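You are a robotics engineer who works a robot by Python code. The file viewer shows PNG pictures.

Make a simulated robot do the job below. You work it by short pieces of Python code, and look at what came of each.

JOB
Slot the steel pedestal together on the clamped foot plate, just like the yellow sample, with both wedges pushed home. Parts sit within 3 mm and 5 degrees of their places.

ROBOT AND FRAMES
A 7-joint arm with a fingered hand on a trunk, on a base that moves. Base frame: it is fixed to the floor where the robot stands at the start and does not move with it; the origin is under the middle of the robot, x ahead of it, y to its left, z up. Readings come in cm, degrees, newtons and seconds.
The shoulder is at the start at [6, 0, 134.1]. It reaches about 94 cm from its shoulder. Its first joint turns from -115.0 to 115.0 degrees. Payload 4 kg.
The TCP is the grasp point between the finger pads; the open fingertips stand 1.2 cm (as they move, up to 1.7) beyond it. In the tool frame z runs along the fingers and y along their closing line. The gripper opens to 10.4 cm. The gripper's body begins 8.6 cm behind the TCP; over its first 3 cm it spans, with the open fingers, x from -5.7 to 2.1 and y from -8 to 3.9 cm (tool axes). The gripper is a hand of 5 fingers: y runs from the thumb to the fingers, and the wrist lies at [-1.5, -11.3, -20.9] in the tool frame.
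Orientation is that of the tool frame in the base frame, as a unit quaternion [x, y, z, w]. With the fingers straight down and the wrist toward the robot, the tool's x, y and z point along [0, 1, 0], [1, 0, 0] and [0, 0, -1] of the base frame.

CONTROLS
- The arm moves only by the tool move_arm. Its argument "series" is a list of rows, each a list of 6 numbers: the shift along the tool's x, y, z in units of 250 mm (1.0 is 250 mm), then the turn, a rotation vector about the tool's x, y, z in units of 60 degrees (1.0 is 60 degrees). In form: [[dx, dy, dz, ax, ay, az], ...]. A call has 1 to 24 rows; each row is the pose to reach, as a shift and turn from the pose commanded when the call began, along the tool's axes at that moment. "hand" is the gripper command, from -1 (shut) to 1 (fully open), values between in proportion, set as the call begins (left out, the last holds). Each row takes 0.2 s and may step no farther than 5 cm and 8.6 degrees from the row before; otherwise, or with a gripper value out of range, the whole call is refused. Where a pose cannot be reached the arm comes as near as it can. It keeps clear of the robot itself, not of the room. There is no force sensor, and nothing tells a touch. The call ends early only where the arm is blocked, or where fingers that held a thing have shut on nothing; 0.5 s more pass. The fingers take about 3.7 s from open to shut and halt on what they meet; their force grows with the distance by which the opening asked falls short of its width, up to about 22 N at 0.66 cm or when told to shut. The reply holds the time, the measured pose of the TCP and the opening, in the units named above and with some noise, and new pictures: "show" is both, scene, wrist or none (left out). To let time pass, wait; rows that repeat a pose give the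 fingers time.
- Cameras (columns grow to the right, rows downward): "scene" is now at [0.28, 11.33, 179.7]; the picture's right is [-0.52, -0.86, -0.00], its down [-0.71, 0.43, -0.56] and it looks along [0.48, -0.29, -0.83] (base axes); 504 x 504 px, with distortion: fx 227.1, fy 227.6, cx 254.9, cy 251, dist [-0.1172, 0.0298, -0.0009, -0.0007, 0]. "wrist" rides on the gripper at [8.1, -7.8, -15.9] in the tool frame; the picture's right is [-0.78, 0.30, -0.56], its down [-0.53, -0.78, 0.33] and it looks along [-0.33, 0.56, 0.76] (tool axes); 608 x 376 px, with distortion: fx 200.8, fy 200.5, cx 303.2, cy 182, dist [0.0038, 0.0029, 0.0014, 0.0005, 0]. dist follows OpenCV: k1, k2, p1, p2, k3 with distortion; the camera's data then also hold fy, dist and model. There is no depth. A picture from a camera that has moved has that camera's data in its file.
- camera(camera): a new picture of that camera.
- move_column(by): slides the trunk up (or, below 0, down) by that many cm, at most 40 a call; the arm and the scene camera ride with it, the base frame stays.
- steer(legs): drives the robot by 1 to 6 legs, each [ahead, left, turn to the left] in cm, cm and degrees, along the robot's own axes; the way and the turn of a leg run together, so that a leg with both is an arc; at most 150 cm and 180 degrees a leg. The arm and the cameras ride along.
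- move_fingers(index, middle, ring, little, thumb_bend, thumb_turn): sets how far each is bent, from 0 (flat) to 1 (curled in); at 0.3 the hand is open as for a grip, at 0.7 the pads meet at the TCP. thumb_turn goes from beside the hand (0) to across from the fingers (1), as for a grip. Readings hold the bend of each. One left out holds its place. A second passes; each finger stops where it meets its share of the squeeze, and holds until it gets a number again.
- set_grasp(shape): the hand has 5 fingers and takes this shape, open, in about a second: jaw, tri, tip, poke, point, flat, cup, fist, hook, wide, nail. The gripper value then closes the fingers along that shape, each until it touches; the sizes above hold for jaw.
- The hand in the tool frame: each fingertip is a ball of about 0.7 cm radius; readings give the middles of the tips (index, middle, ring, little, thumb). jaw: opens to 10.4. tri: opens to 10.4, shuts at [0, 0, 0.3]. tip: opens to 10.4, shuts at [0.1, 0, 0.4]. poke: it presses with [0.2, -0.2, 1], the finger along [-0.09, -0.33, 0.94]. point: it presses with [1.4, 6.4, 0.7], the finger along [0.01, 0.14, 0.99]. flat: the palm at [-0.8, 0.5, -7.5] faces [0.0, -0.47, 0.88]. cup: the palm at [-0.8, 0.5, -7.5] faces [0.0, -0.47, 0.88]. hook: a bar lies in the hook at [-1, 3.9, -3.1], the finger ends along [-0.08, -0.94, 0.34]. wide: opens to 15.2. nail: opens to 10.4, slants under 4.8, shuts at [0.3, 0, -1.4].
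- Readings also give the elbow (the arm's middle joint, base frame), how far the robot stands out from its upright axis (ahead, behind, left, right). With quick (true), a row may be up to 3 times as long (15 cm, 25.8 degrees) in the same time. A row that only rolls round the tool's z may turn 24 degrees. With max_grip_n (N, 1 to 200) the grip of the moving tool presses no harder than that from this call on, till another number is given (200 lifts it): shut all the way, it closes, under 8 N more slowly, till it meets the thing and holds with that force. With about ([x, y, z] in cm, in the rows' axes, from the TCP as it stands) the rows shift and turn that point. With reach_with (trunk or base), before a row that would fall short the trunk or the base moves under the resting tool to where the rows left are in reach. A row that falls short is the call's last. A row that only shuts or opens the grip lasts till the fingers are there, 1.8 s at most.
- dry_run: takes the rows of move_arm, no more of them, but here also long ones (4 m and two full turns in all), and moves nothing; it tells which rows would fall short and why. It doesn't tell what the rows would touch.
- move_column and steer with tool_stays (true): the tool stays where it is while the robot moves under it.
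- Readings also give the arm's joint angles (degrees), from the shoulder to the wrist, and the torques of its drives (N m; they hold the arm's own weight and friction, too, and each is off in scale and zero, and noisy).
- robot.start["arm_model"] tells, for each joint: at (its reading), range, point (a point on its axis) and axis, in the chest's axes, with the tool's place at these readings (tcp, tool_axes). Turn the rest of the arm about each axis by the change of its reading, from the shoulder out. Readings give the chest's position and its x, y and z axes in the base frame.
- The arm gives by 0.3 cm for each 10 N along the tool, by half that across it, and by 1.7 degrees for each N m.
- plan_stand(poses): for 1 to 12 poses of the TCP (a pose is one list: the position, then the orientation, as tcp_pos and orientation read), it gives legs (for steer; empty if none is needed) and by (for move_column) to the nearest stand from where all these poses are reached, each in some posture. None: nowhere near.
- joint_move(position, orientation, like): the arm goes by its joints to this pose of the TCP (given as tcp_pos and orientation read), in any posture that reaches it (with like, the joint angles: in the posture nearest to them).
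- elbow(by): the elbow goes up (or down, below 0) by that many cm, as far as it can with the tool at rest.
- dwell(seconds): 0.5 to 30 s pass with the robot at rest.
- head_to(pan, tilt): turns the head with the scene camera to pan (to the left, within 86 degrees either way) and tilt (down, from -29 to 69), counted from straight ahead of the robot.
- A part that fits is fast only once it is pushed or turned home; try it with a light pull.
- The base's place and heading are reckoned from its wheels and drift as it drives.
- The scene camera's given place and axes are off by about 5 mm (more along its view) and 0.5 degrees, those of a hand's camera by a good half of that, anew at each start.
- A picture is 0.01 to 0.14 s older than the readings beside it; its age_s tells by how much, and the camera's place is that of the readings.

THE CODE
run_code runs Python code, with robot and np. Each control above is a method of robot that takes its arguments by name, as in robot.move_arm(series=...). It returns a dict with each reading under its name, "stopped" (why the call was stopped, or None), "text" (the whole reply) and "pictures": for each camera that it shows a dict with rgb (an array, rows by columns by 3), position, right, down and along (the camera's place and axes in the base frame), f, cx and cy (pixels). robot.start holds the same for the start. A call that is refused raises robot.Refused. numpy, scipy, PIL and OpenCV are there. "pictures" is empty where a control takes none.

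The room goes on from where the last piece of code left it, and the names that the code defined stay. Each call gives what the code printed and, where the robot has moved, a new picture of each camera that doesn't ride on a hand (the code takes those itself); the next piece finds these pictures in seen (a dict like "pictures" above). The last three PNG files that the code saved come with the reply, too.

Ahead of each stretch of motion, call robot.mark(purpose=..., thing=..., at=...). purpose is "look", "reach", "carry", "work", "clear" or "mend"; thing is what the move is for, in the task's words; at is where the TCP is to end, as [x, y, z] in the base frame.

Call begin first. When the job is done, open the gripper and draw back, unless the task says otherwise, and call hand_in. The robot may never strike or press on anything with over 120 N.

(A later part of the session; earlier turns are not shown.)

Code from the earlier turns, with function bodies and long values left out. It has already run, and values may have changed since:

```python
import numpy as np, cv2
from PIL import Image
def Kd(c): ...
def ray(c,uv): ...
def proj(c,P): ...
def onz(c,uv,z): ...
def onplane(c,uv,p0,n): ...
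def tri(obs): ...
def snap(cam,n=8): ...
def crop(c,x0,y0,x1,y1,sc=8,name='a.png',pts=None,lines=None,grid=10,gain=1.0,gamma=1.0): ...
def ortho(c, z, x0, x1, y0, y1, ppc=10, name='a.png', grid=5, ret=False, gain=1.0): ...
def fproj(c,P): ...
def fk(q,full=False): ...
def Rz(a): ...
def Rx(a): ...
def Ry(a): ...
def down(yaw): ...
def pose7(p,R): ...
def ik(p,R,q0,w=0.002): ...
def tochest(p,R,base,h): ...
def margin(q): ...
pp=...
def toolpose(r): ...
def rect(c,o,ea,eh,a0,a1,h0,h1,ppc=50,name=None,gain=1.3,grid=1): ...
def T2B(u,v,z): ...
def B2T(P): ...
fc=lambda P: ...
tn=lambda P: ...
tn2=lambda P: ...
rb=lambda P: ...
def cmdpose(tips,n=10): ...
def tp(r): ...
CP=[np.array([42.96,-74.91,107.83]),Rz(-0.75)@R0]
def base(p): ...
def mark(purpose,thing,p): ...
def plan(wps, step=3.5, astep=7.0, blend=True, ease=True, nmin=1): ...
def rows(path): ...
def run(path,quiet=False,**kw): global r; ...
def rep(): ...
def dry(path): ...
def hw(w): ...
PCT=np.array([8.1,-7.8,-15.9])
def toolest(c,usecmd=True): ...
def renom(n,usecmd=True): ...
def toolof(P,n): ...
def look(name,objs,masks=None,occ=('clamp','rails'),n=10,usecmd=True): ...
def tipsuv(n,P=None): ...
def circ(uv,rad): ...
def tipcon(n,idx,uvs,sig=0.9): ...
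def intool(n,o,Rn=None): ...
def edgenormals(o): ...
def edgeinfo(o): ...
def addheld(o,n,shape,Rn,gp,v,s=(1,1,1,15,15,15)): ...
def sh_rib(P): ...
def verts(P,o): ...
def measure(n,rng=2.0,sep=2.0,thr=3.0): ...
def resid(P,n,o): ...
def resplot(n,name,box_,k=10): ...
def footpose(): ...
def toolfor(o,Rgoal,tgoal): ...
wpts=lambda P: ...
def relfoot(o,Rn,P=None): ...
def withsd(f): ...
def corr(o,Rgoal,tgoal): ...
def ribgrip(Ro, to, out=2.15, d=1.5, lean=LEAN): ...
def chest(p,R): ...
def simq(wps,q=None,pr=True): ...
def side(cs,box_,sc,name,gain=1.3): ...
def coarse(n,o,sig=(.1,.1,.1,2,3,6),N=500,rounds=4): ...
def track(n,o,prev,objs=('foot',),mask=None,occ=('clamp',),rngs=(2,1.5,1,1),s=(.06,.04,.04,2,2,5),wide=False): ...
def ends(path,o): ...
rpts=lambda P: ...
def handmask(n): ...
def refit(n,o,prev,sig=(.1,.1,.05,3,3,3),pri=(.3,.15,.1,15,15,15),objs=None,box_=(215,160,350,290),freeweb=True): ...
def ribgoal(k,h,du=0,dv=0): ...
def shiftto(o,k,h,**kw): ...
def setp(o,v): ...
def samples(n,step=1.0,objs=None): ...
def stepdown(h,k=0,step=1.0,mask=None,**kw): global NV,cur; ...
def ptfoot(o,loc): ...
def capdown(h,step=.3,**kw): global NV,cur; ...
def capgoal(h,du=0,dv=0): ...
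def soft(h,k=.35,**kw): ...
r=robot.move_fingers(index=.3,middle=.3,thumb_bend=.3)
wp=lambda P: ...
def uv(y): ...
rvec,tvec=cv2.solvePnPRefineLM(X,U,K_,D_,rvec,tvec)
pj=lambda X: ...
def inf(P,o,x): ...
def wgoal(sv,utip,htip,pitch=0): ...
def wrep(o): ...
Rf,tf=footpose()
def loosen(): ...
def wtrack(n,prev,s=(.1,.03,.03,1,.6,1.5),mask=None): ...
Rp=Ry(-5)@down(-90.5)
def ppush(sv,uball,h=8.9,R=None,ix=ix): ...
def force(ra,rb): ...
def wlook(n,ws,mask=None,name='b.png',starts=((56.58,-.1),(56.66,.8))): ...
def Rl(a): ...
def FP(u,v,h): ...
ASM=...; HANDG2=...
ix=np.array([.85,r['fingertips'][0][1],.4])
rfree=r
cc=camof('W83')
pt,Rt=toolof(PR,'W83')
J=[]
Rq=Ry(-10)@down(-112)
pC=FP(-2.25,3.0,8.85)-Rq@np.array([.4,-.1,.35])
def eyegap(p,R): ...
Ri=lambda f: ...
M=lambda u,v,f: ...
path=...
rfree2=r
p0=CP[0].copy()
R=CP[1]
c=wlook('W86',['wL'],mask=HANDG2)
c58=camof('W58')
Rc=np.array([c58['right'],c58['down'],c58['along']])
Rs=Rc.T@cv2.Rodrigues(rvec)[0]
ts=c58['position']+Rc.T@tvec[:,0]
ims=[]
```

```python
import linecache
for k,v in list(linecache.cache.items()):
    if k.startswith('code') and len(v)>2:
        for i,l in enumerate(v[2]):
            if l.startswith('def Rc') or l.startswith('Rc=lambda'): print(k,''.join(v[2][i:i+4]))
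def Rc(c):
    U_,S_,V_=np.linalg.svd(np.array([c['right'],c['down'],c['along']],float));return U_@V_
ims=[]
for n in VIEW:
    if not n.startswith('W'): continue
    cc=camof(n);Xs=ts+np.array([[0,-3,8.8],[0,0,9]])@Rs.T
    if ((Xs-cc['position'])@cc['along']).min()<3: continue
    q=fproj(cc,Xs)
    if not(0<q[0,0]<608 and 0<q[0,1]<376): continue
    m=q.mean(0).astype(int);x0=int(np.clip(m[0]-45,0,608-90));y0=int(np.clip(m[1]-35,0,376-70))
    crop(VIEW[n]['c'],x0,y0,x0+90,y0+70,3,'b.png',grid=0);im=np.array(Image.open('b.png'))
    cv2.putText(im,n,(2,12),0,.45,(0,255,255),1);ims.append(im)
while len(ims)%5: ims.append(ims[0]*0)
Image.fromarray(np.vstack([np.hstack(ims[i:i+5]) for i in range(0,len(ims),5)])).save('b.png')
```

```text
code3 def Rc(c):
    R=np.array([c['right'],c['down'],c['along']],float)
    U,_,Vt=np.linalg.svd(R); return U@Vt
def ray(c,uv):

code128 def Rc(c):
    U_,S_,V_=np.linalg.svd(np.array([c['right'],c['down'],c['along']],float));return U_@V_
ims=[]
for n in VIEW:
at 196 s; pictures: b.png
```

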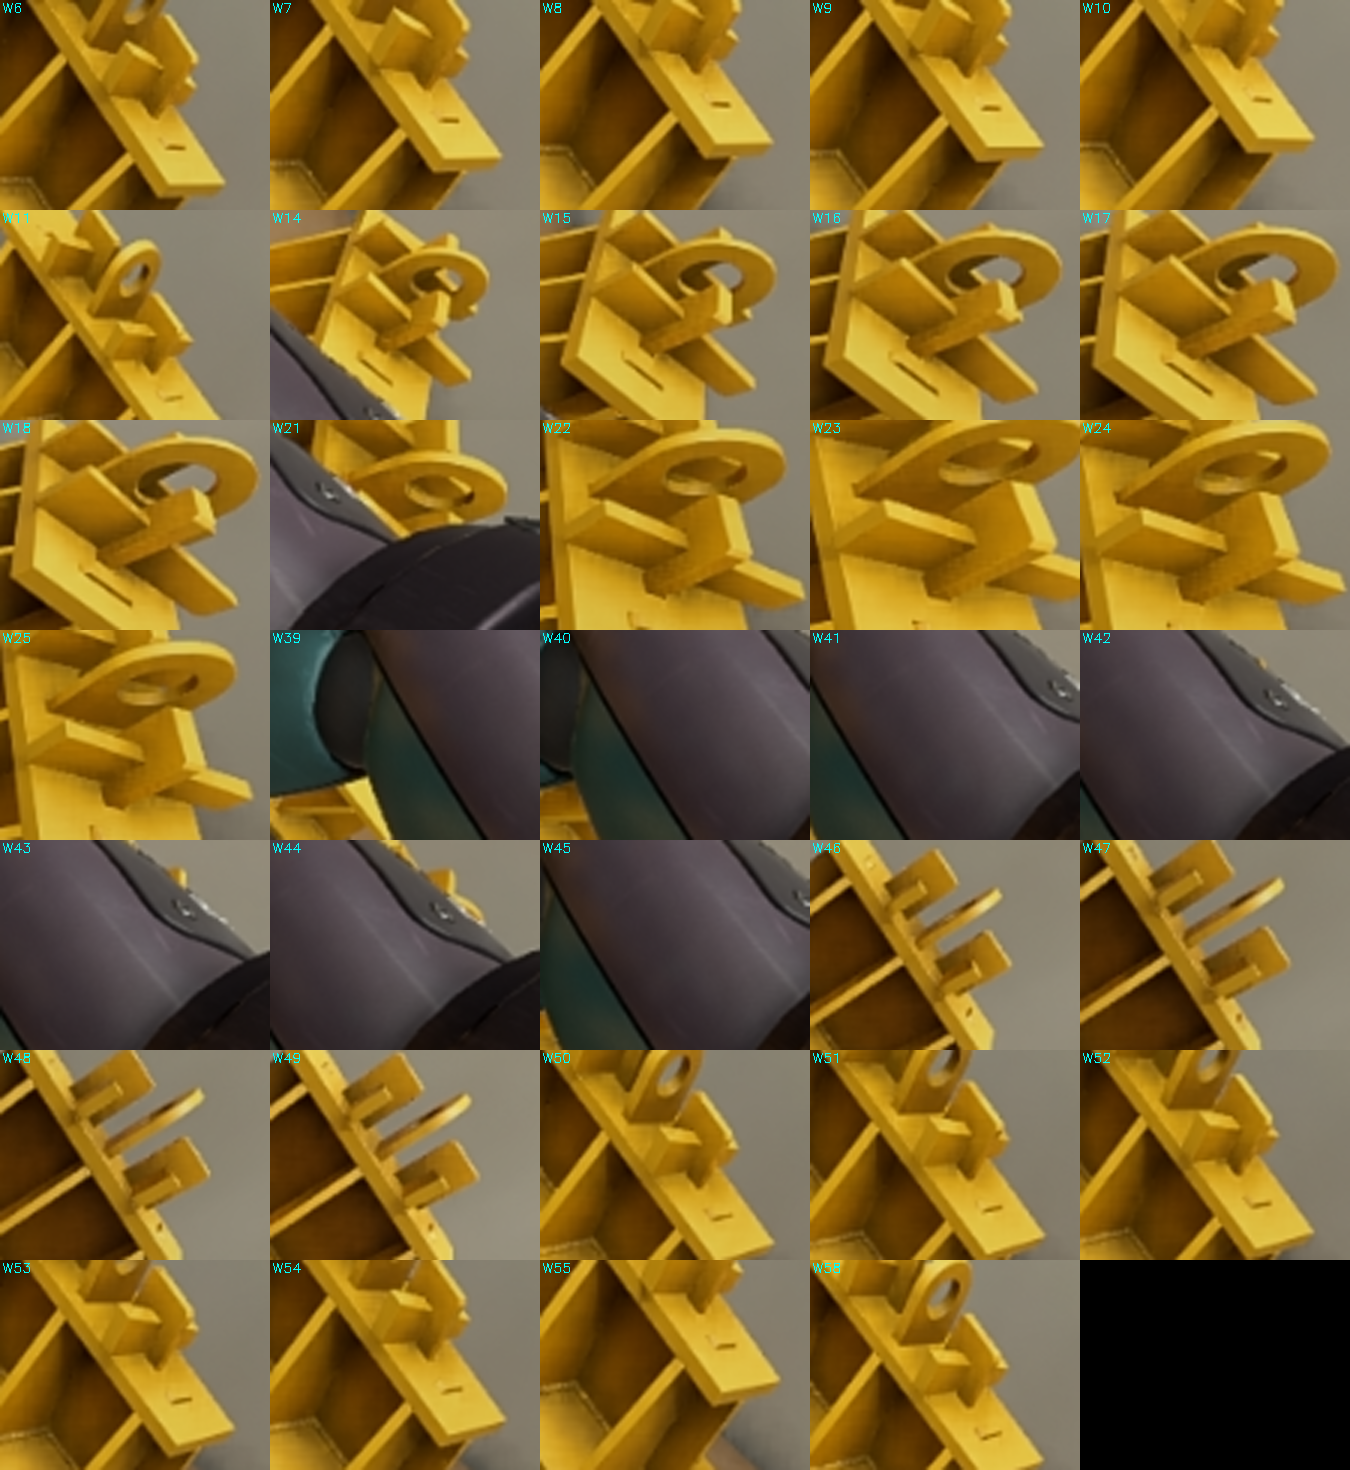

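```python
def src(name):
    out=None
    for k,v in sorted(((k,v) for k,v in linecache.cache.items() if k.startswith('code') and len(v)>2),key=lambda a:int(a[0][4:])):
        for i,l in enumerate(v[2]):
            if l.startswith('def '+name+'('):
                j=i+1
                while j<len(v[2]) and v[2][j].startswith(' '): j+=1
                out=''.join(v[2][i:j])
    print(out)
for f_ in('addview','fit','solve','par6'): src(f_)
par6('smp',[85.1,-16.43,89.44,0,0,-21.5],(1,1,1,.02,.02,3));par('swu',-2.95,.5)
def mk(Rn,off):
    def f(P):
        g=get6(P,'smp');R=rv(g[3:]);return R@Rn,g[:3]+R@np.array(off(P),float)
    return f
SM=[]
for o,off in(('web25',lambda P:[0,0,0]),('ribR',lambda P:[0,-6,0]),('ribL',lambda P:[0,6,0]),('eye',lambda P:[0,0,0]),('cap',lambda P:[0,0,6.99]),('wR',lambda P:[P['swu']+P['gL']/2,-3,7.79]),('wL',lambda P:[P['swu']+P['gL']/2,3,7.79])):
    Rn=np.round(Rf.T@OBJ[o]['pose'](PR)[0]);OBJ['s_'+o]=dict(OBJ[o]);OBJ['s_'+o]['pose']=mk(Rn,off);SM.append('s_'+o)
ims=[]
for n in('W16','W18','W24','W58'):
    VIEW['s'+n]=dict(VIEW[n]);VIEW['s'+n]['objs']=list(SM);par6('s'+n,get6(PR,n),(.1,.1,.1,.2,.2,.2))
    show('s'+n,'b.png',objs=['s_cap','s_wR','s_eye'],sc=4);ims.append(np.array(Image.open('b.png')))
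H_=max(i.shape[0] for i in ims);Image.fromarray(np.hstack([np.pad(i,((0,H_-i.shape[0]),(0,0),(0,0))) for i in ims])).save('b.png')
```

```text
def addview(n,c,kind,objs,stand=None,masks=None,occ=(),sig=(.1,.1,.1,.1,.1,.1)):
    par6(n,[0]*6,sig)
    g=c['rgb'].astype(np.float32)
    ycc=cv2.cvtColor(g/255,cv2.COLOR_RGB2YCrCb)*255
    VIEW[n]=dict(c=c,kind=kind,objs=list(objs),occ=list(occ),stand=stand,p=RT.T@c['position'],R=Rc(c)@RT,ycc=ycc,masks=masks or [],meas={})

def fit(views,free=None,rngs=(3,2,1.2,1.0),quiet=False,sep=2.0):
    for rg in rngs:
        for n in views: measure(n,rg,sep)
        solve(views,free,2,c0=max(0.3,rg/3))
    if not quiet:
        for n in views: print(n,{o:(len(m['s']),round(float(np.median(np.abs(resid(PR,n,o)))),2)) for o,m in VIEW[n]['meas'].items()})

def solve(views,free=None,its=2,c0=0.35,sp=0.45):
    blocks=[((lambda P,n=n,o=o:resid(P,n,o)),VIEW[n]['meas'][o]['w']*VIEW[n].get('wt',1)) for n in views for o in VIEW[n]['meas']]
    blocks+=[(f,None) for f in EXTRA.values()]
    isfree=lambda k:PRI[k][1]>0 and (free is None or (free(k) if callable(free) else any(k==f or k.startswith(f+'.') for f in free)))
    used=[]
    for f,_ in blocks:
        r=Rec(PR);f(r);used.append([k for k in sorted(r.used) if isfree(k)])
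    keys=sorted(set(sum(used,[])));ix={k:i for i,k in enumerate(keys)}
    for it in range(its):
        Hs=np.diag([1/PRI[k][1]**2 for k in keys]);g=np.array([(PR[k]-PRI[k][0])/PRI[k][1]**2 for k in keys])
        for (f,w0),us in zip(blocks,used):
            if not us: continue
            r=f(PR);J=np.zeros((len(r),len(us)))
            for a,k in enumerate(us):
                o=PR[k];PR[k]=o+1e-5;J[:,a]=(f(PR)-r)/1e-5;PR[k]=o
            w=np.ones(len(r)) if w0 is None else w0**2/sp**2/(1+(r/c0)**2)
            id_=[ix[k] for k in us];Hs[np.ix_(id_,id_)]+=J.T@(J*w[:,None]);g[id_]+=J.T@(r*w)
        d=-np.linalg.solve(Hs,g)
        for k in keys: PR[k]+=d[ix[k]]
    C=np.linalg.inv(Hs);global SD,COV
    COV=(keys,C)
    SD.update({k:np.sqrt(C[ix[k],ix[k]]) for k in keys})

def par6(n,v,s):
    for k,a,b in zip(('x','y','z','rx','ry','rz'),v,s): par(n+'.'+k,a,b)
at 196 s; pictures: none, as the robot has not moved
```

```python
print([i.shape for i in ims])
SV=[]
for n in('W11','W15','W16','W18','W22','W24','W25','W46','W50','W58'):
    VIEW['s'+n]=dict(VIEW[n]);VIEW['s'+n]['objs']=list(SM);VIEW['s'+n]['meas']={};par6('s'+n,get6(PR,n),(.1,.1,.1,.15,.15,.15));SV.append('s'+n)
fit(SV,['smp'],rngs=(4,3,2),quiet=True);fit(SV,['smp','swu']+SV,rngs=(2,1.5,1,1));pp('smp');print(PR['swu'],SD['swu'])
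show('sW18','a.png',objs=['s_wR','s_eye']);show('sW25','b.png',objs=['s_wR','s_eye'])
```

```text
[(428, 592, 3), (432, 624, 3), (564, 656, 3), (332, 388, 3)]
sW11 {'s_web25': (72, 0.27), 's_ribR': (88, 0.09), 's_ribL': (92, 0.1), 's_eye': (165, 0.1), 's_cap': (240, 0.18), 's_wR': (37, 0.18), 's_wL': (34, 0.22)}
sW15 {'s_web25': (109, 0.19), 's_ribR': (24, 0.11), 's_ribL': (3, 0.79), 's_eye': (39, 0.18), 's_cap': (180, 0.27), 's_wR': (129, 0.4), 's_wL': (9, 0.05)}
sW16 {'s_web25': (171, 0.14), 's_ribR': (82, 0.15), 's_ribL': (1, 0.75), 's_eye': (47, 0.23), 's_cap': (220, 0.27), 's_wR': (116, 0.26), 's_wL': (9, 0.05)}
sW18 {'s_web25': (215, 0.14), 's_ribR': (95, 0.17), 's_ribL': (1, 0.69), 's_eye': (54, 0.26), 's_cap': (224, 0.3), 's_wR': (83, 0.23), 's_wL': (9, 0.03)}
sW22 {'s_web25': (133, 0.38), 's_ribR': (43, 0.16), 's_ribL': (117, 0.11), 's_eye': (286, 0.18), 's_cap': (254, 0.23), 's_wR': (149, 0.36), 's_wL': (79, 0.23)}
sW24 {'s_web25': (208, 0.19), 's_ribR': (172, 0.15), 's_ribL': (132, 0.17), 's_eye': (330, 0.17), 's_cap': (390, 0.24), 's_wR': (148, 0.38), 's_wL': (82, 0.25)}
sW25 {'s_web25': (153, 0.21), 's_ribR': (97, 0.13), 's_ribL': (117, 0.13), 's_eye': (313, 0.14), 's_cap': (357, 0.23), 's_wR': (134, 0.31), 's_wL': (73, 0.2)}
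sW46 {'s_web25': (217, 0.1), 's_ribR': (93, 0.05), 's_ribL': (112, 0.08), 's_eye': (130, 0.05), 's_cap': (188, 0.23), 's_wR': (14, 0.06), 's_wL': (11, 0.11)}
sW50 {'s_web25': (54, 0.44), 's_ribR': (101, 0.11), 's_ribL': (92, 0.11), 's_eye': (165, 0.09), 's_cap': (209, 0.21), 's_wR': (44, 0.24), 's_wL': (12, 0.14)}
sW58 {'s_web25': (63, 0.32), 's_ribR': (95, 0.1), 's_ribL': (101, 0.08), 's_eye': (173, 0.1), 's_cap': (217, 0.2), 's_wR': (40, 0.22), 's_wL': (20, 0.17)}
smp [84.832, -16.434, 89.421, 0.022, -0.044, -22.174] sd [0.037, 0.042, 0.037, 0.019, 0.019, 0.053]

-3.14187649820657 0.005431508268610498
at 196 s; pictures: a.png, b.png
```

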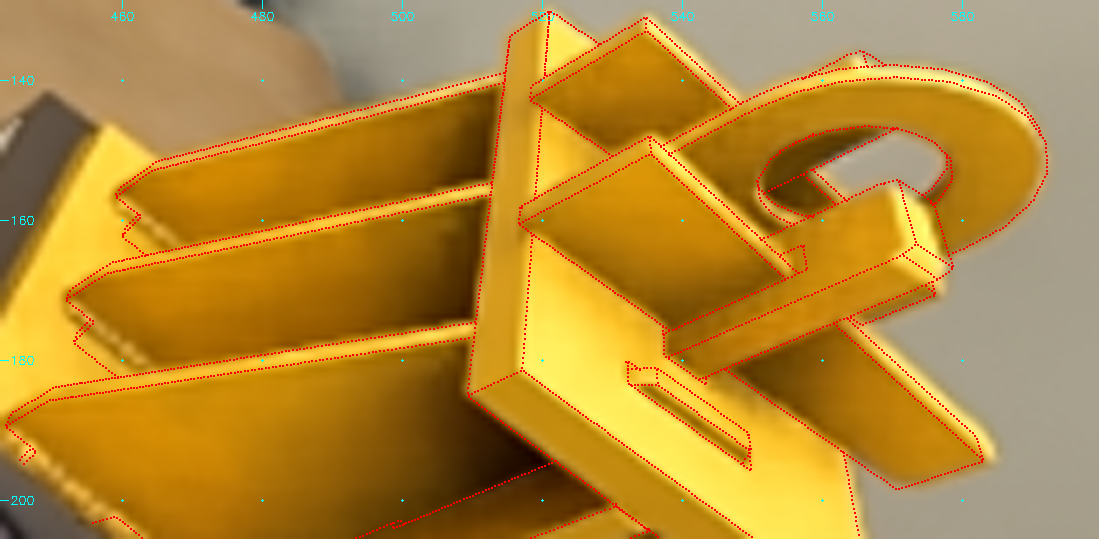

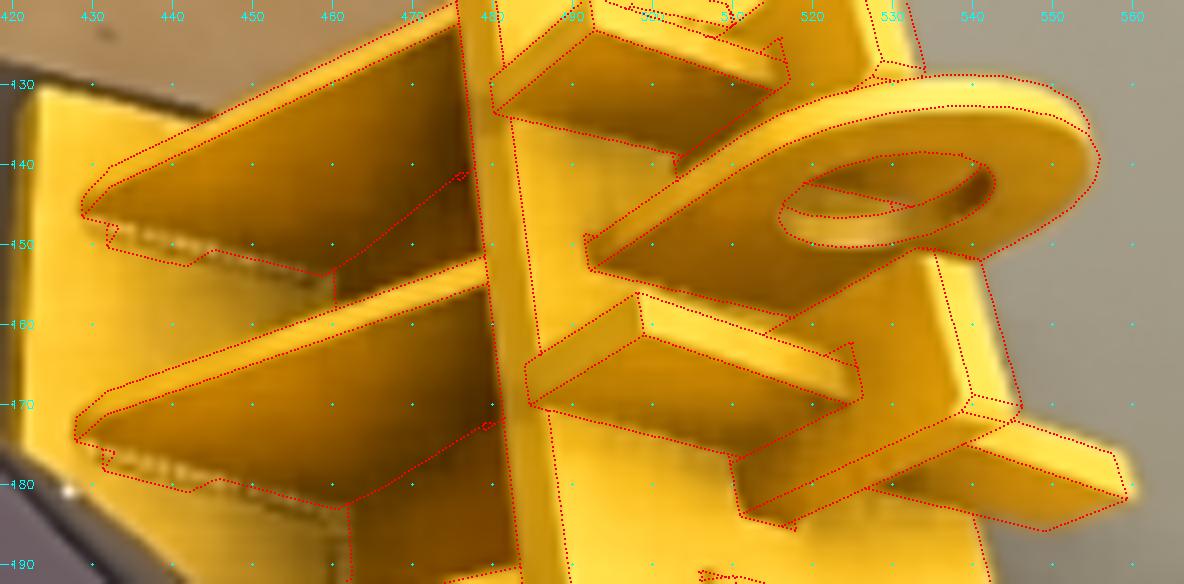

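```python
src('sh_wedge');src('resid');src('measure')
for pre in('s','r','l'):
    par(pre+'_L',7.0,.15);par(pre+'_0',1.02,.03);par(pre+'_1',1.99,.03);par(pre+'_T',.79,.05)
def shw(pre): return lambda P:([np.array([[-P[pre+'_L']/2,0],[P[pre+'_L']/2,0],[P[pre+'_L']/2,P[pre+'_1']],[-P[pre+'_L']/2,P[pre+'_0']]])],-P[pre+'_T']/2,P[pre+'_T']/2)
OBJ['s_wR']['shape']=OBJ['s_wL']['shape']=shw('s');cW0=PR['cW']
fit(SV,['smp','swu','s_L','s_0','s_1','s_T','cW']+SV,rngs=(2,1.5,1,1),quiet=True);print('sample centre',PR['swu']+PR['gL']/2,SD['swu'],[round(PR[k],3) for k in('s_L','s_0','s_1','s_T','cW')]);PR['cW']=cW0
show('sW18','a.png',objs=['s_wR'],pad=6)
OBJ['wR']['shape']=shw('r');OBJ['wL']['shape']=shw('l');K86=dict(PR)
def cen(P,o,s_): return np.array([inf(P,o,[0,0,0])[0],inf(P,'web25',[s_*P['P']/2,9.5,0])[0],inf(P,'cap',[3*s_,0,0])[0]])
for n,dl,dr in(('W85',.5,.06),('W86',0,0)):
    PR.update(K86);PR['wL.x']+=dl;PR['wR.x']+=dr;PR['cap.x']+=dr
    if n=='W85': PR['wL.rz']=-1.05
    fit([n],[n,'wL','r_L','l_L','r_T','l_T']+list(ASM[1:]),rngs=(2,1.5,1,1),sep=1.0,quiet=True);print(n,[round(PR[k],3) for k in('r_L','l_L','r_T','l_T')])
    withsd(lambda P:cen(P,'wR',1));withsd(lambda P:cen(P,'wL',-1))
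show('W86','b.png',box_=(215,130,320,240))
```

```text
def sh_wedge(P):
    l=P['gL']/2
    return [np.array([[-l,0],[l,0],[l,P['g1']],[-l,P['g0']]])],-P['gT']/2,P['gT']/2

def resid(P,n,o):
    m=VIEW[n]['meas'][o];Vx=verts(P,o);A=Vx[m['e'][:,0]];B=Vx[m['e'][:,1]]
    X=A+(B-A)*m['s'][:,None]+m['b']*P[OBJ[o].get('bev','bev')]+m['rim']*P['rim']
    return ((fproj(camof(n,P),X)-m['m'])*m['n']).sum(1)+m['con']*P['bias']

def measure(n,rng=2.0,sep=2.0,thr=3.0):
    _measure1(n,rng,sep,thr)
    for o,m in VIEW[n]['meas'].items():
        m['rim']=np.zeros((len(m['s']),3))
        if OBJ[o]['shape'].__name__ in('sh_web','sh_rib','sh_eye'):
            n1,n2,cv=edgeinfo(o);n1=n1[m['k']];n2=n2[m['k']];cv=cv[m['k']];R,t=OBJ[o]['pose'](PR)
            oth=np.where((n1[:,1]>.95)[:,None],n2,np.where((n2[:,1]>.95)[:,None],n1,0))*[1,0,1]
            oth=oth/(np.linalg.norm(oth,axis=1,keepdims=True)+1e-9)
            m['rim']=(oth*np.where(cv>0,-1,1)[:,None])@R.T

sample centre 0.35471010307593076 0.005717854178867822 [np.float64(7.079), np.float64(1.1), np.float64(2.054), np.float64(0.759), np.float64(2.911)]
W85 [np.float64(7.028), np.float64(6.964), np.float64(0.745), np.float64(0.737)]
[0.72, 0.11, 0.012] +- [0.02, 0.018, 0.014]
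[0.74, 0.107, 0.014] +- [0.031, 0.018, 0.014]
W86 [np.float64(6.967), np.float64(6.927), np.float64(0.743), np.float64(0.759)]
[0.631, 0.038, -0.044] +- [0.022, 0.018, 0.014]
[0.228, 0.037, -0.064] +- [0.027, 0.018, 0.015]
at 196 s; pictures: a.png, b.png
```

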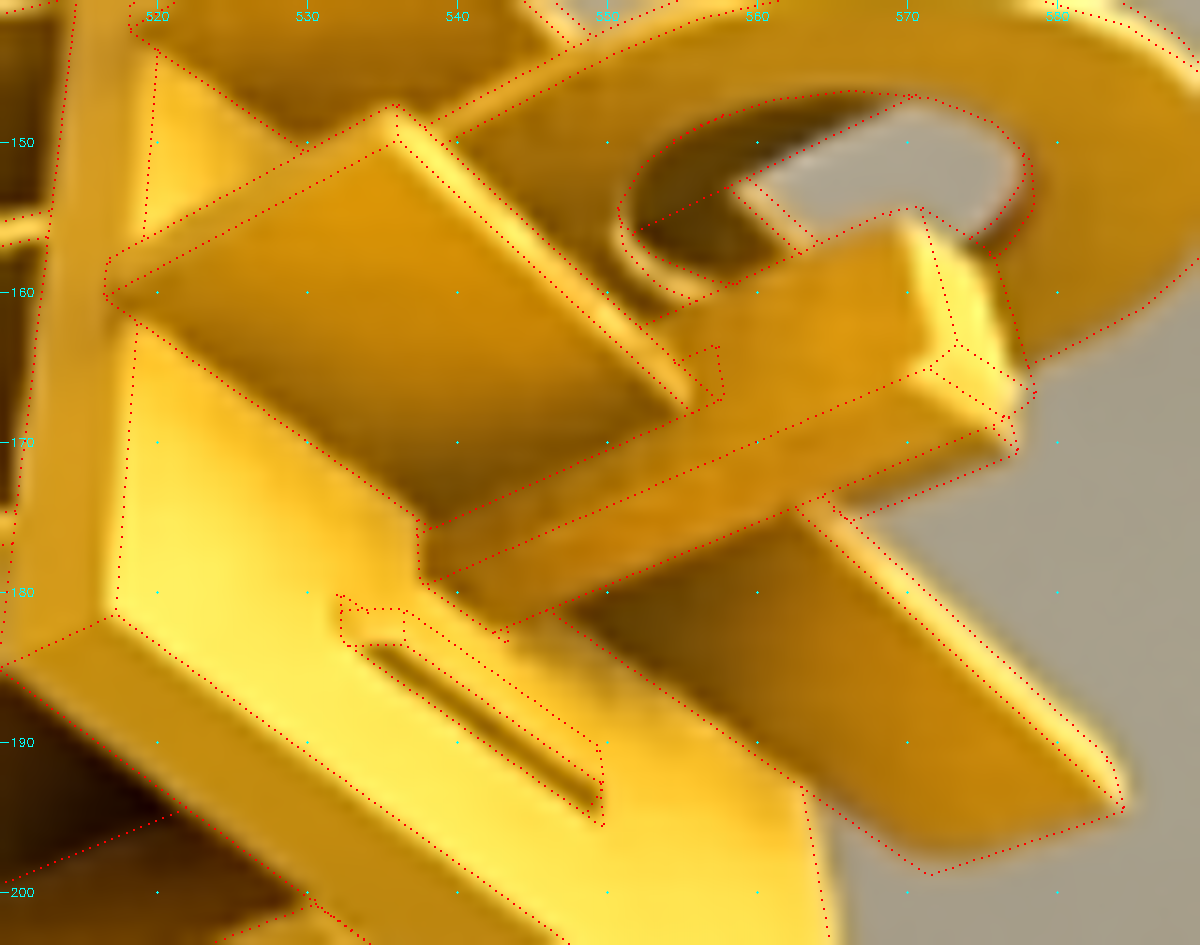

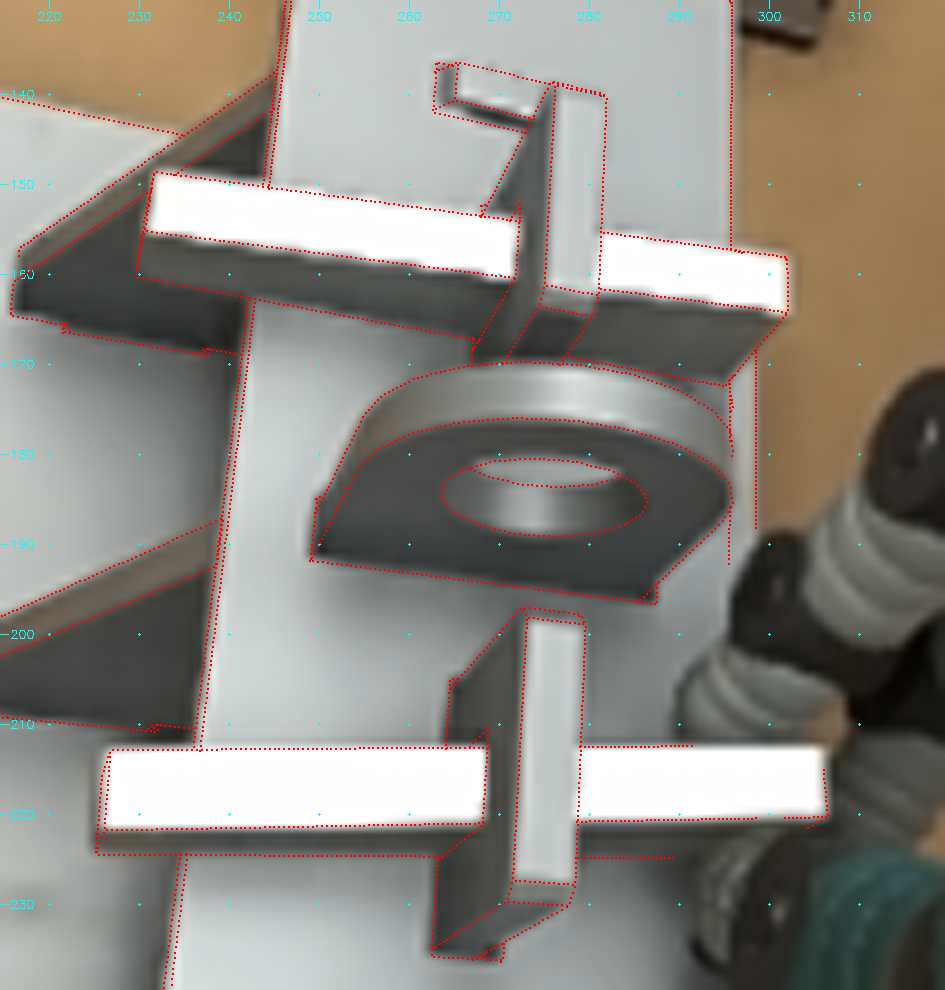

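```python
p0=CP[0].copy();R=CP[1];p=p0+[.25,.15,0]
mark('mend','second wedge',ppush(3,-3.1,ix=ix))
run([(p0+[.12,.1,0],R),(p,R)]);print(r['fingertips'])
run([(p,R)],hand=hw(1.7),max_grip_n=12);print(r['fingertips'])
PR['wL.x']+=.25;PR['wL.rz']=0;PRI['wL.rz']=(0,3);c=wlook('W87',['wL']);withsd(lambda P:cen(P,'wR',1));withsd(lambda P:cen(P,'wL',-1))
```

```text
t 196.5 cmd [ 53.66 -27.09  94.77] [   9.77   -6.59 -111.67] | read-cmd [-0.22  0.02  0.07] [0.02 0.09 0.02] | w 0.0 
   q [-33.4, 61.7, 6.0, 114.8, 132.6, -40.7, 18.1] tq [-2.27, -17.61, 1.31, -0.12, -0.3, -0.61, -0.19] trunk [-92.1, 6.9]
["joints allow a turn about the tool's z of: [210.0, -60.0]"]
[[0.88, 0.92, 0.42], [-0.9, 0.36, 0.32], [-2.51, -0.66, -6.01], [-3.59, -0.81, -6.59], [0.0, -0.77, 0.23]]
t 198.2 cmd [ 53.66 -27.09  94.77] [   9.77   -6.59 -111.67] | read-cmd [-0.23  0.02  0.11] [-0.1   0.12  0.12] | w 1.67 
   q [-33.4, 61.6, 6.0, 114.8, 132.6, -40.8, 18.1] tq [-2.65, -17.51, 1.16, 0.51, -0.26, -0.52, -0.11] trunk [-92.1, 6.9]
["joints allow a turn about the tool's z of: [210.0, -60.0]"]
[[0.83, 2.02, 0.53], [-0.89, 1.45, 0.36], [-2.56, -0.73, -5.55], [-3.65, -0.78, -6.19], [0.05, -1.72, 0.31]]
W87 cam in cmd tool [  7.98  -8.05 -16.02] [-0.27  0.03  0.04]
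coarse [ 57.07 -27.28  93.44   1.61  -0.01   0.  ] 10.925966548281048
W87 {'foot': (307, 0.07), 'web25': (150, 0.13), 'ribR': (63, 0.09), 'ribL': (77, 0.16), 'eye': (199, 0.08), 'cap': (221, 0.14), 'wR': (161, 0.12), 'wL': (166, 0.16)}
[3.942, 3.02, 7.785] +- [0.021, 0.016, 0.027]
[-3.004, 3.069, 7.783] +- [0.021, 0.02, 0.026]
[0.469, 3.044, 7.784, 0.714, -0.012, -0.408] +- [0.021, 0.016, 0.02, 0.404, 0.295, 0.164]
web25 [56.617, -30.332, 85.648, -0.146, 0.095, -0.587] sd [0.05, 0.025, 0.019, 0.163, 0.278, 0.101]
cap [56.557, -30.336, 92.635, -0.144, 0.125, -0.421] sd [0.014, 0.011, 0.016, 0.135, 0.318, 0.08]
eye [56.611, -30.319, 85.654, -0.132, 0.128, -0.641] sd [0.031, 0.02, 0.019, 0.125, 0.196, 0.205]

[0.031, -2.986, 9.506] +- [0.018, 0.019, 0.021]
[0.042, 3.008, 9.491] +- [0.018, 0.019, 0.02]
tips [[-2.88, 1.05, 8.6], [-4.28, 2.21, 8.52], [-2.28, 4.81, 8.92]] tool-cmd [-0.04  0.03 -0.01]
[0.642, 0.031, -0.036] +- [0.02, 0.018, 0.014]
[0.469, 0.042, -0.043] +- [0.021, 0.018, 0.016]
at 198 s; pictures: scene, b.png
```

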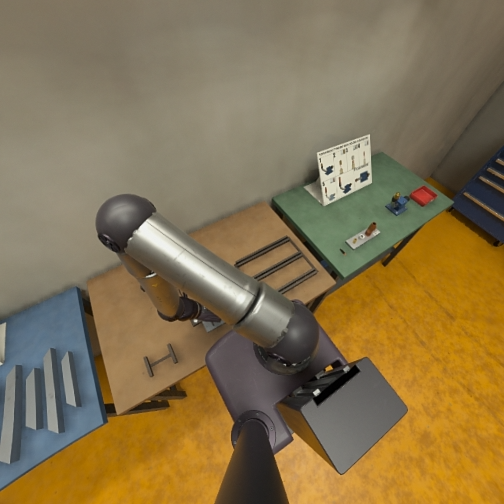

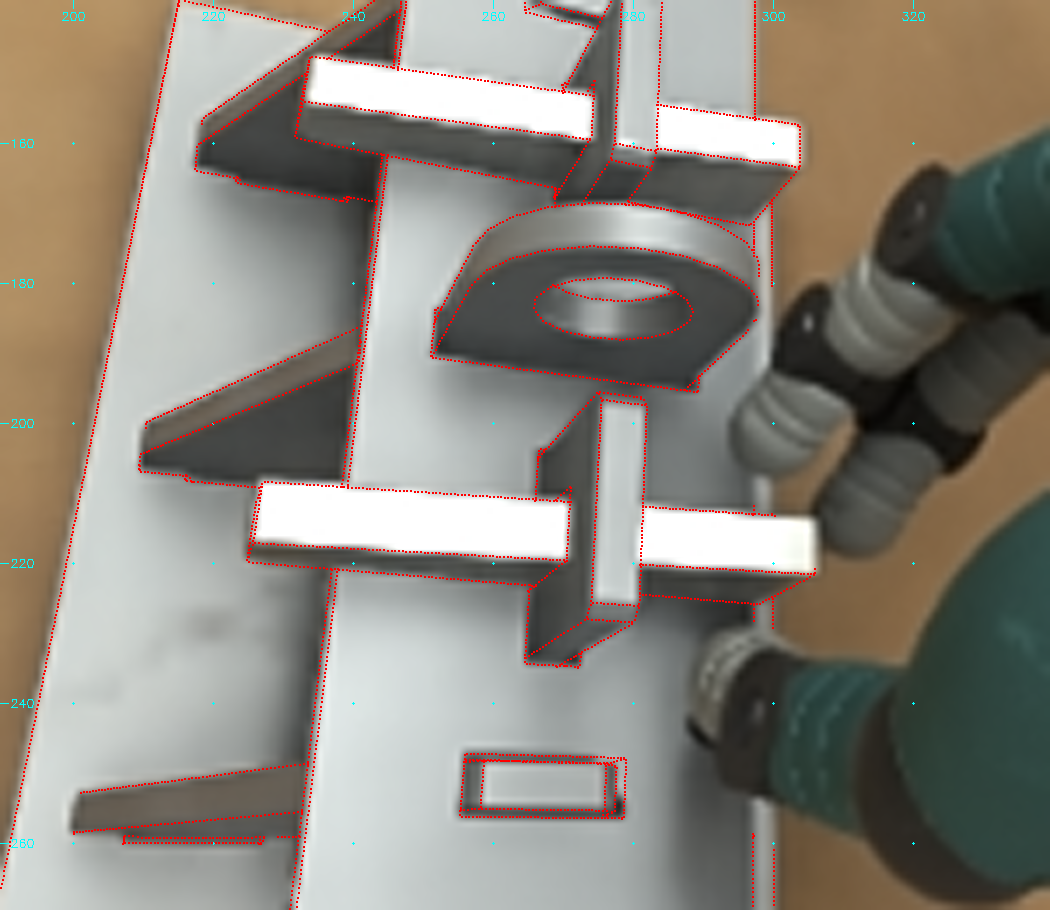

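```python
ix=np.array(r['fingertips'][0]);I_=lambda u,v,f,h=8.9:(FP(u,v,h)-Ri(f)@ix,Ri(f))
path=[I_(-3.5,1.1,.85,8.7),I_(-4.15,1.45,.55,8.8),I_(-4.35,2.3,.25),I_(-4.2,2.9,.05),I_(-4.05,2.98,0)]
for p,R in path: print(((p+np.array(r['fingertips'])[[0,1,4]]@R.T-tf)@Rf).round(2).tolist())
if dry(path):
    run(path);print(r['fingertips'])
    c=wlook('W88',['wL']);crop(c,220,140,350,260,8,'a.png',lines=circ(*tipsuv('W88')))
```

```text
[[-3.5, 1.1, 8.7], [-4.96, 2.18, 8.64], [-3.11, 4.9, 9.0]]
[[-4.15, 1.45, 8.8], [-5.73, 2.36, 8.76], [-4.18, 5.27, 9.04]]
[[-4.35, 2.3, 8.9], [-6.02, 3.03, 8.89], [-4.8, 6.1, 9.09]]
[[-4.2, 2.9, 8.9], [-5.92, 3.5, 8.91], [-4.93, 6.65, 9.06]]
[[-4.05, 2.98, 8.9], [-5.78, 3.55, 8.92], [-4.85, 6.72, 9.05]]
every row is in reach
t 199.6 cmd [ 51.72 -25.28  95.01] [  3.95  -3.91 -90.44] | read-cmd [-0.1   0.01 -0.01] [ 0.01  0.05 -0.09] | w 1.53 
   q [-41.0, 61.8, 6.2, 117.6, 124.0, -42.0, 12.4] tq [-2.89, -16.76, -0.15, 0.76, -0.32, -1.1, -0.07] trunk [-92.1, 6.9]
["joints allow a turn about the tool's z of: [220.0, -40.0]"]
[[0.9, 1.55, 0.36], [-0.89, 1.45, 0.36], [-2.56, -0.73, -5.55], [-3.65, -0.78, -6.19], [0.05, -1.72, 0.31]]
W88 cam in cmd tool [  7.96  -7.79 -15.93] [-0.08 -0.13 -0.08]
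coarse [ 57.1  -27.28  93.43   0.72  -0.02  -0.9 ] 11.269081046886996
W88 {'foot': (259, 0.05), 'web25': (87, 0.13), 'ribR': (12, 0.09), 'ribL': (80, 0.16), 'eye': (185, 0.16), 'cap': (321, 0.06), 'wR': (112, 0.08), 'wL': (176, 0.1)}
[3.959, 2.975, 7.785] +- [0.028, 0.022, 0.027]
[-2.987, 3.044, 7.782] +- [0.028, 0.023, 0.027]
[0.486, 3.009, 7.784, 0.602, -0.029, -0.574] +- [0.028, 0.018, 0.019, 0.361, 0.297, 0.216]
web25 [56.659, -30.328, 85.645, -0.194, 0.008, -0.143] sd [0.049, 0.027, 0.019, 0.158, 0.275, 0.207]
cap [56.584, -30.356, 92.632, -0.149, 0.088, -0.518] sd [0.014, 0.014, 0.015, 0.11, 0.299, 0.057]
eye [56.636, -30.324, 85.662, -0.21, 0.111, -0.493] sd [0.022, 0.02, 0.018, 0.127, 0.156, 0.218]

[0.082, -2.974, 9.506] +- [0.027, 0.023, 0.023]
[0.046, 3.02, 9.485] +- [0.019, 0.023, 0.019]
tips [[-4.09, 3.45, 9.08], [-5.87, 3.56, 8.92], [-4.91, 6.72, 9.06]] tool-cmd [-0.08  0.    0.  ]
at 200 s; pictures: scene, b.png, a.png
```

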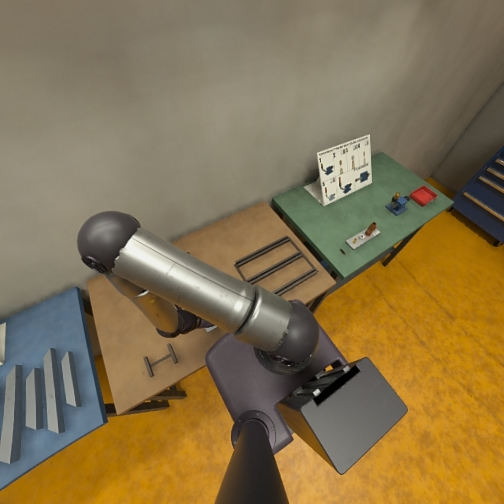

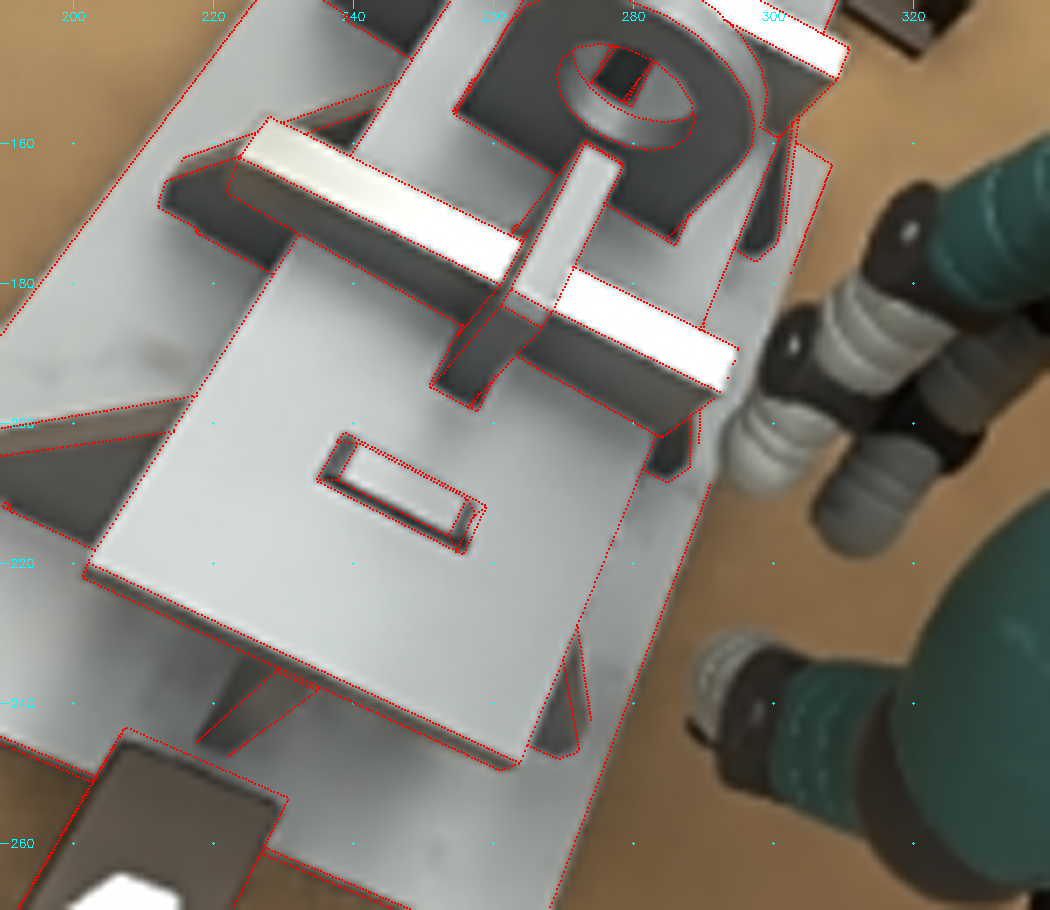

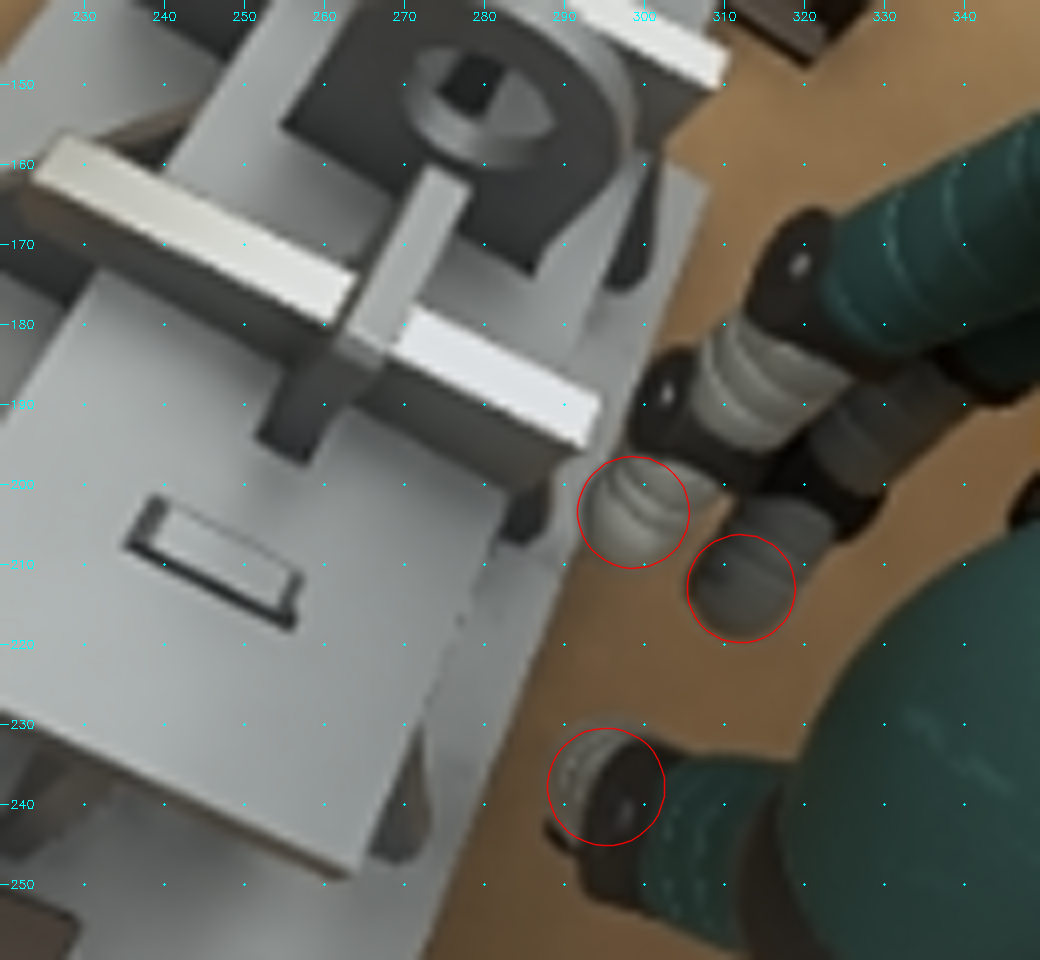

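```python
rfree=r;mark('work','second wedge',[53.45,-25.78,94.83])
run([(np.array(p),Rp) for p in((51.82,-25.58,94.9),(52.05,-25.76,94.84),(52.4,-25.77,94.83),(52.72,-25.77,94.83),(53.0,-25.78,94.83),(53.25,-25.78,94.83),(53.45,-25.78,94.83))]);print(r['fingertips'],force(rfree,r))
PR['wL.x']+=.3;PR['cap.x']+=.09;PR['wR.x']+=.12;c=wlook('W89',['wL']);withsd(lambda P:cen(P,'wR',1));withsd(lambda P:cen(P,'wL',-1))
```

```text
t 201.6 cmd [ 53.45 -25.78  94.83] [  3.95  -3.91 -90.44] | read-cmd [-0.61 -0.08  0.24] [-0.06  0.4  -0.43] | w 1.61 
   q [-38.7, 62.1, 5.8, 116.3, 123.9, -42.5, 9.9] tq [-0.7, -23.16, -2.45, -5.02, -2.22, -1.73, 0.26] trunk [-92.1, 6.9]
["joints allow a turn about the tool's z of: [220.0, -50.0]"]
[[0.72, 1.5, 0.4], [-0.89, 1.45, 0.36], [-2.56, -0.73, -5.55], [-3.65, -0.78, -6.19], [0.05, -1.72, 0.31]] [12.88  2.3   5.99]
W89 cam in cmd tool [  7.5   -7.95 -16.06] [ 0.17 -0.46 -0.16]
coarse [ 57.39 -27.31  93.43   0.6   -0.04  -1.06] 11.289781120953117
W89 {'foot': (234, 0.04), 'web25': (119, 0.09), 'ribR': (6, 0.1), 'ribL': (84, 0.13), 'eye': (149, 0.13), 'cap': (352, 0.07), 'wR': (117, 0.09), 'wL': (155, 0.06)}
[4.319, 3.007, 7.789] +- [0.04, 0.021, 0.027]
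[-2.627, 2.991, 7.787] +- [0.04, 0.023, 0.027]
[0.846, 2.999, 7.788, 0.721, -0.01, 0.133] +- [0.04, 0.018, 0.02, 0.375, 0.299, 0.212]
web25 [56.67, -30.332, 85.645, -0.09, 0.749, -0.327] sd [0.047, 0.027, 0.019, 0.155, 0.265, 0.199]
cap [56.676, -30.362, 92.636, -0.178, 0.126, -0.544] sd [0.013, 0.014, 0.016, 0.113, 0.275, 0.053]
eye [56.627, -30.327, 85.653, -0.022, -0.003, -0.654] sd [0.024, 0.022, 0.019, 0.139, 0.167, 0.248]

[0.206, -2.994, 9.5] +- [0.027, 0.022, 0.022]
[0.189, 3.0, 9.49] +- [0.019, 0.022, 0.019]
tips [[-3.08, 3.0, 8.88], [-4.68, 3.06, 8.79], [-3.73, 6.23, 8.91]] tool-cmd [-0.63  0.    0.04]
[0.715, 0.206, 0.077] +- [0.023, 0.027, 0.014]
[0.846, 0.189, 0.083] +- [0.04, 0.019, 0.013]
at 202 s; pictures: scene, b.png
```

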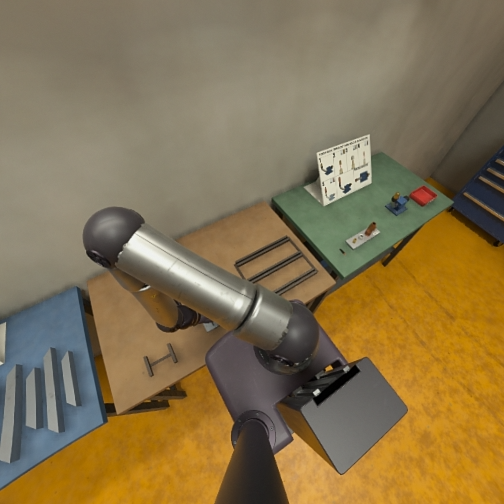

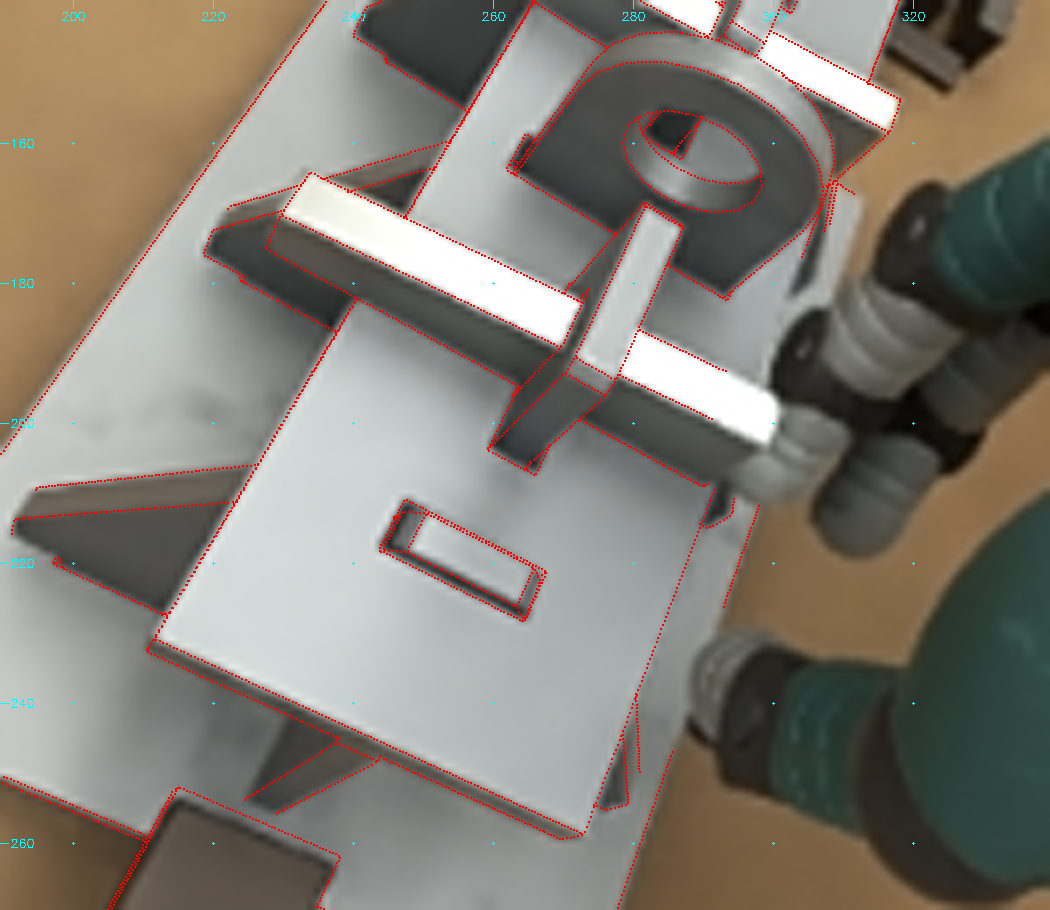

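```python
p0=CP[0].copy()
path=[(p0+[-.6,0,0],Rp),(p0+[-1.3,0,0],Ri(.08)),M(-4.3,4.1,.3),M(-4.1,3.3,.55),M(-3.6,2.95,.8),M(-3.0,2.95,1),M(-2.55,2.95,1),M(-2.35,2.95,1)]
if dry(path):
    mark('work','second wedge',path[-1][0]);run(path);print(r['fingertips'],force(rfree,r))
    PR['wL.x']-=.08;PR['wR.x']-=.03;c=wlook('W90',['wL']);withsd(lambda P:cen(P,'wR',1));withsd(lambda P:cen(P,'wL',-1))
    pt,Rt=toolof(PR,'W90');print('shut tips',((pt+np.array([[.88,.9,.42],[0,-.95,.3]])@Rt.T-tf)@Rf).round(2).tolist())
```

```text
every row is in reach
t 203.6 cmd [ 53.81 -27.29  94.77] [   9.77   -6.59 -111.67] | read-cmd [-0.1   0.09  0.03] [-0.1   0.12  0.12] | w 1.48 
   q [-33.4, 61.5, 5.6, 115.0, 132.7, -40.5, 17.7] tq [-2.64, -17.98, 1.28, -0.16, -0.22, -0.72, -0.17] trunk [-92.1, 6.9]
["joints allow a turn about the tool's z of: [210.0, -60.0]"]
[[0.89, 1.48, 0.42], [-0.89, 1.45, 0.36], [-2.56, -0.73, -5.55], [-3.65, -0.78, -6.19], [0.05, -1.72, 0.31]] [-0.4   2.93  1.92]
W90 cam in cmd tool [  7.91  -7.97 -15.84] [-0.31  0.    0.02]
coarse [ 57.42 -27.33  93.44   0.72  -0.02  -0.35] 11.405263082315706
W90 {'foot': (314, 0.07), 'web25': (145, 0.14), 'ribR': (63, 0.07), 'ribL': (59, 0.19), 'eye': (184, 0.11), 'cap': (220, 0.1), 'wR': (148, 0.12), 'wL': (167, 0.17)}
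[4.209, 3.051, 7.782] +- [0.018, 0.016, 0.026]
[-2.737, 3.063, 7.785] +- [0.018, 0.019, 0.026]
[0.736, 3.057, 7.784, 0.997, 0.027, -0.101] +- [0.018, 0.015, 0.019, 0.383, 0.293, 0.156]
web25 [56.646, -30.334, 85.65, -0.121, 0.382, -0.562] sd [0.049, 0.026, 0.019, 0.163, 0.275, 0.101]
cap [56.617, -30.338, 92.641, -0.205, -0.064, -0.37] sd [0.014, 0.011, 0.016, 0.134, 0.314, 0.076]
eye [56.609, -30.322, 85.655, -0.071, 0.153, -0.738] sd [0.033, 0.021, 0.02, 0.127, 0.205, 0.215]

[0.109, -2.992, 9.507] +- [0.018, 0.019, 0.021]
[0.117, 3.002, 9.494] +- [0.018, 0.019, 0.02]
tips [[-2.53, 1.3, 8.82], [-4.16, 1.97, 8.59], [-2.17, 4.58, 8.99]] tool-cmd [-0.07 -0.    0.06]
[0.677, 0.109, 0.027] +- [0.02, 0.018, 0.014]
[0.736, 0.117, 0.015] +- [0.018, 0.018, 0.015]
shut tips [[-2.33, 1.84, 8.85], [-2.49, 3.88, 8.94]]
at 204 s; pictures: scene, b.png
```

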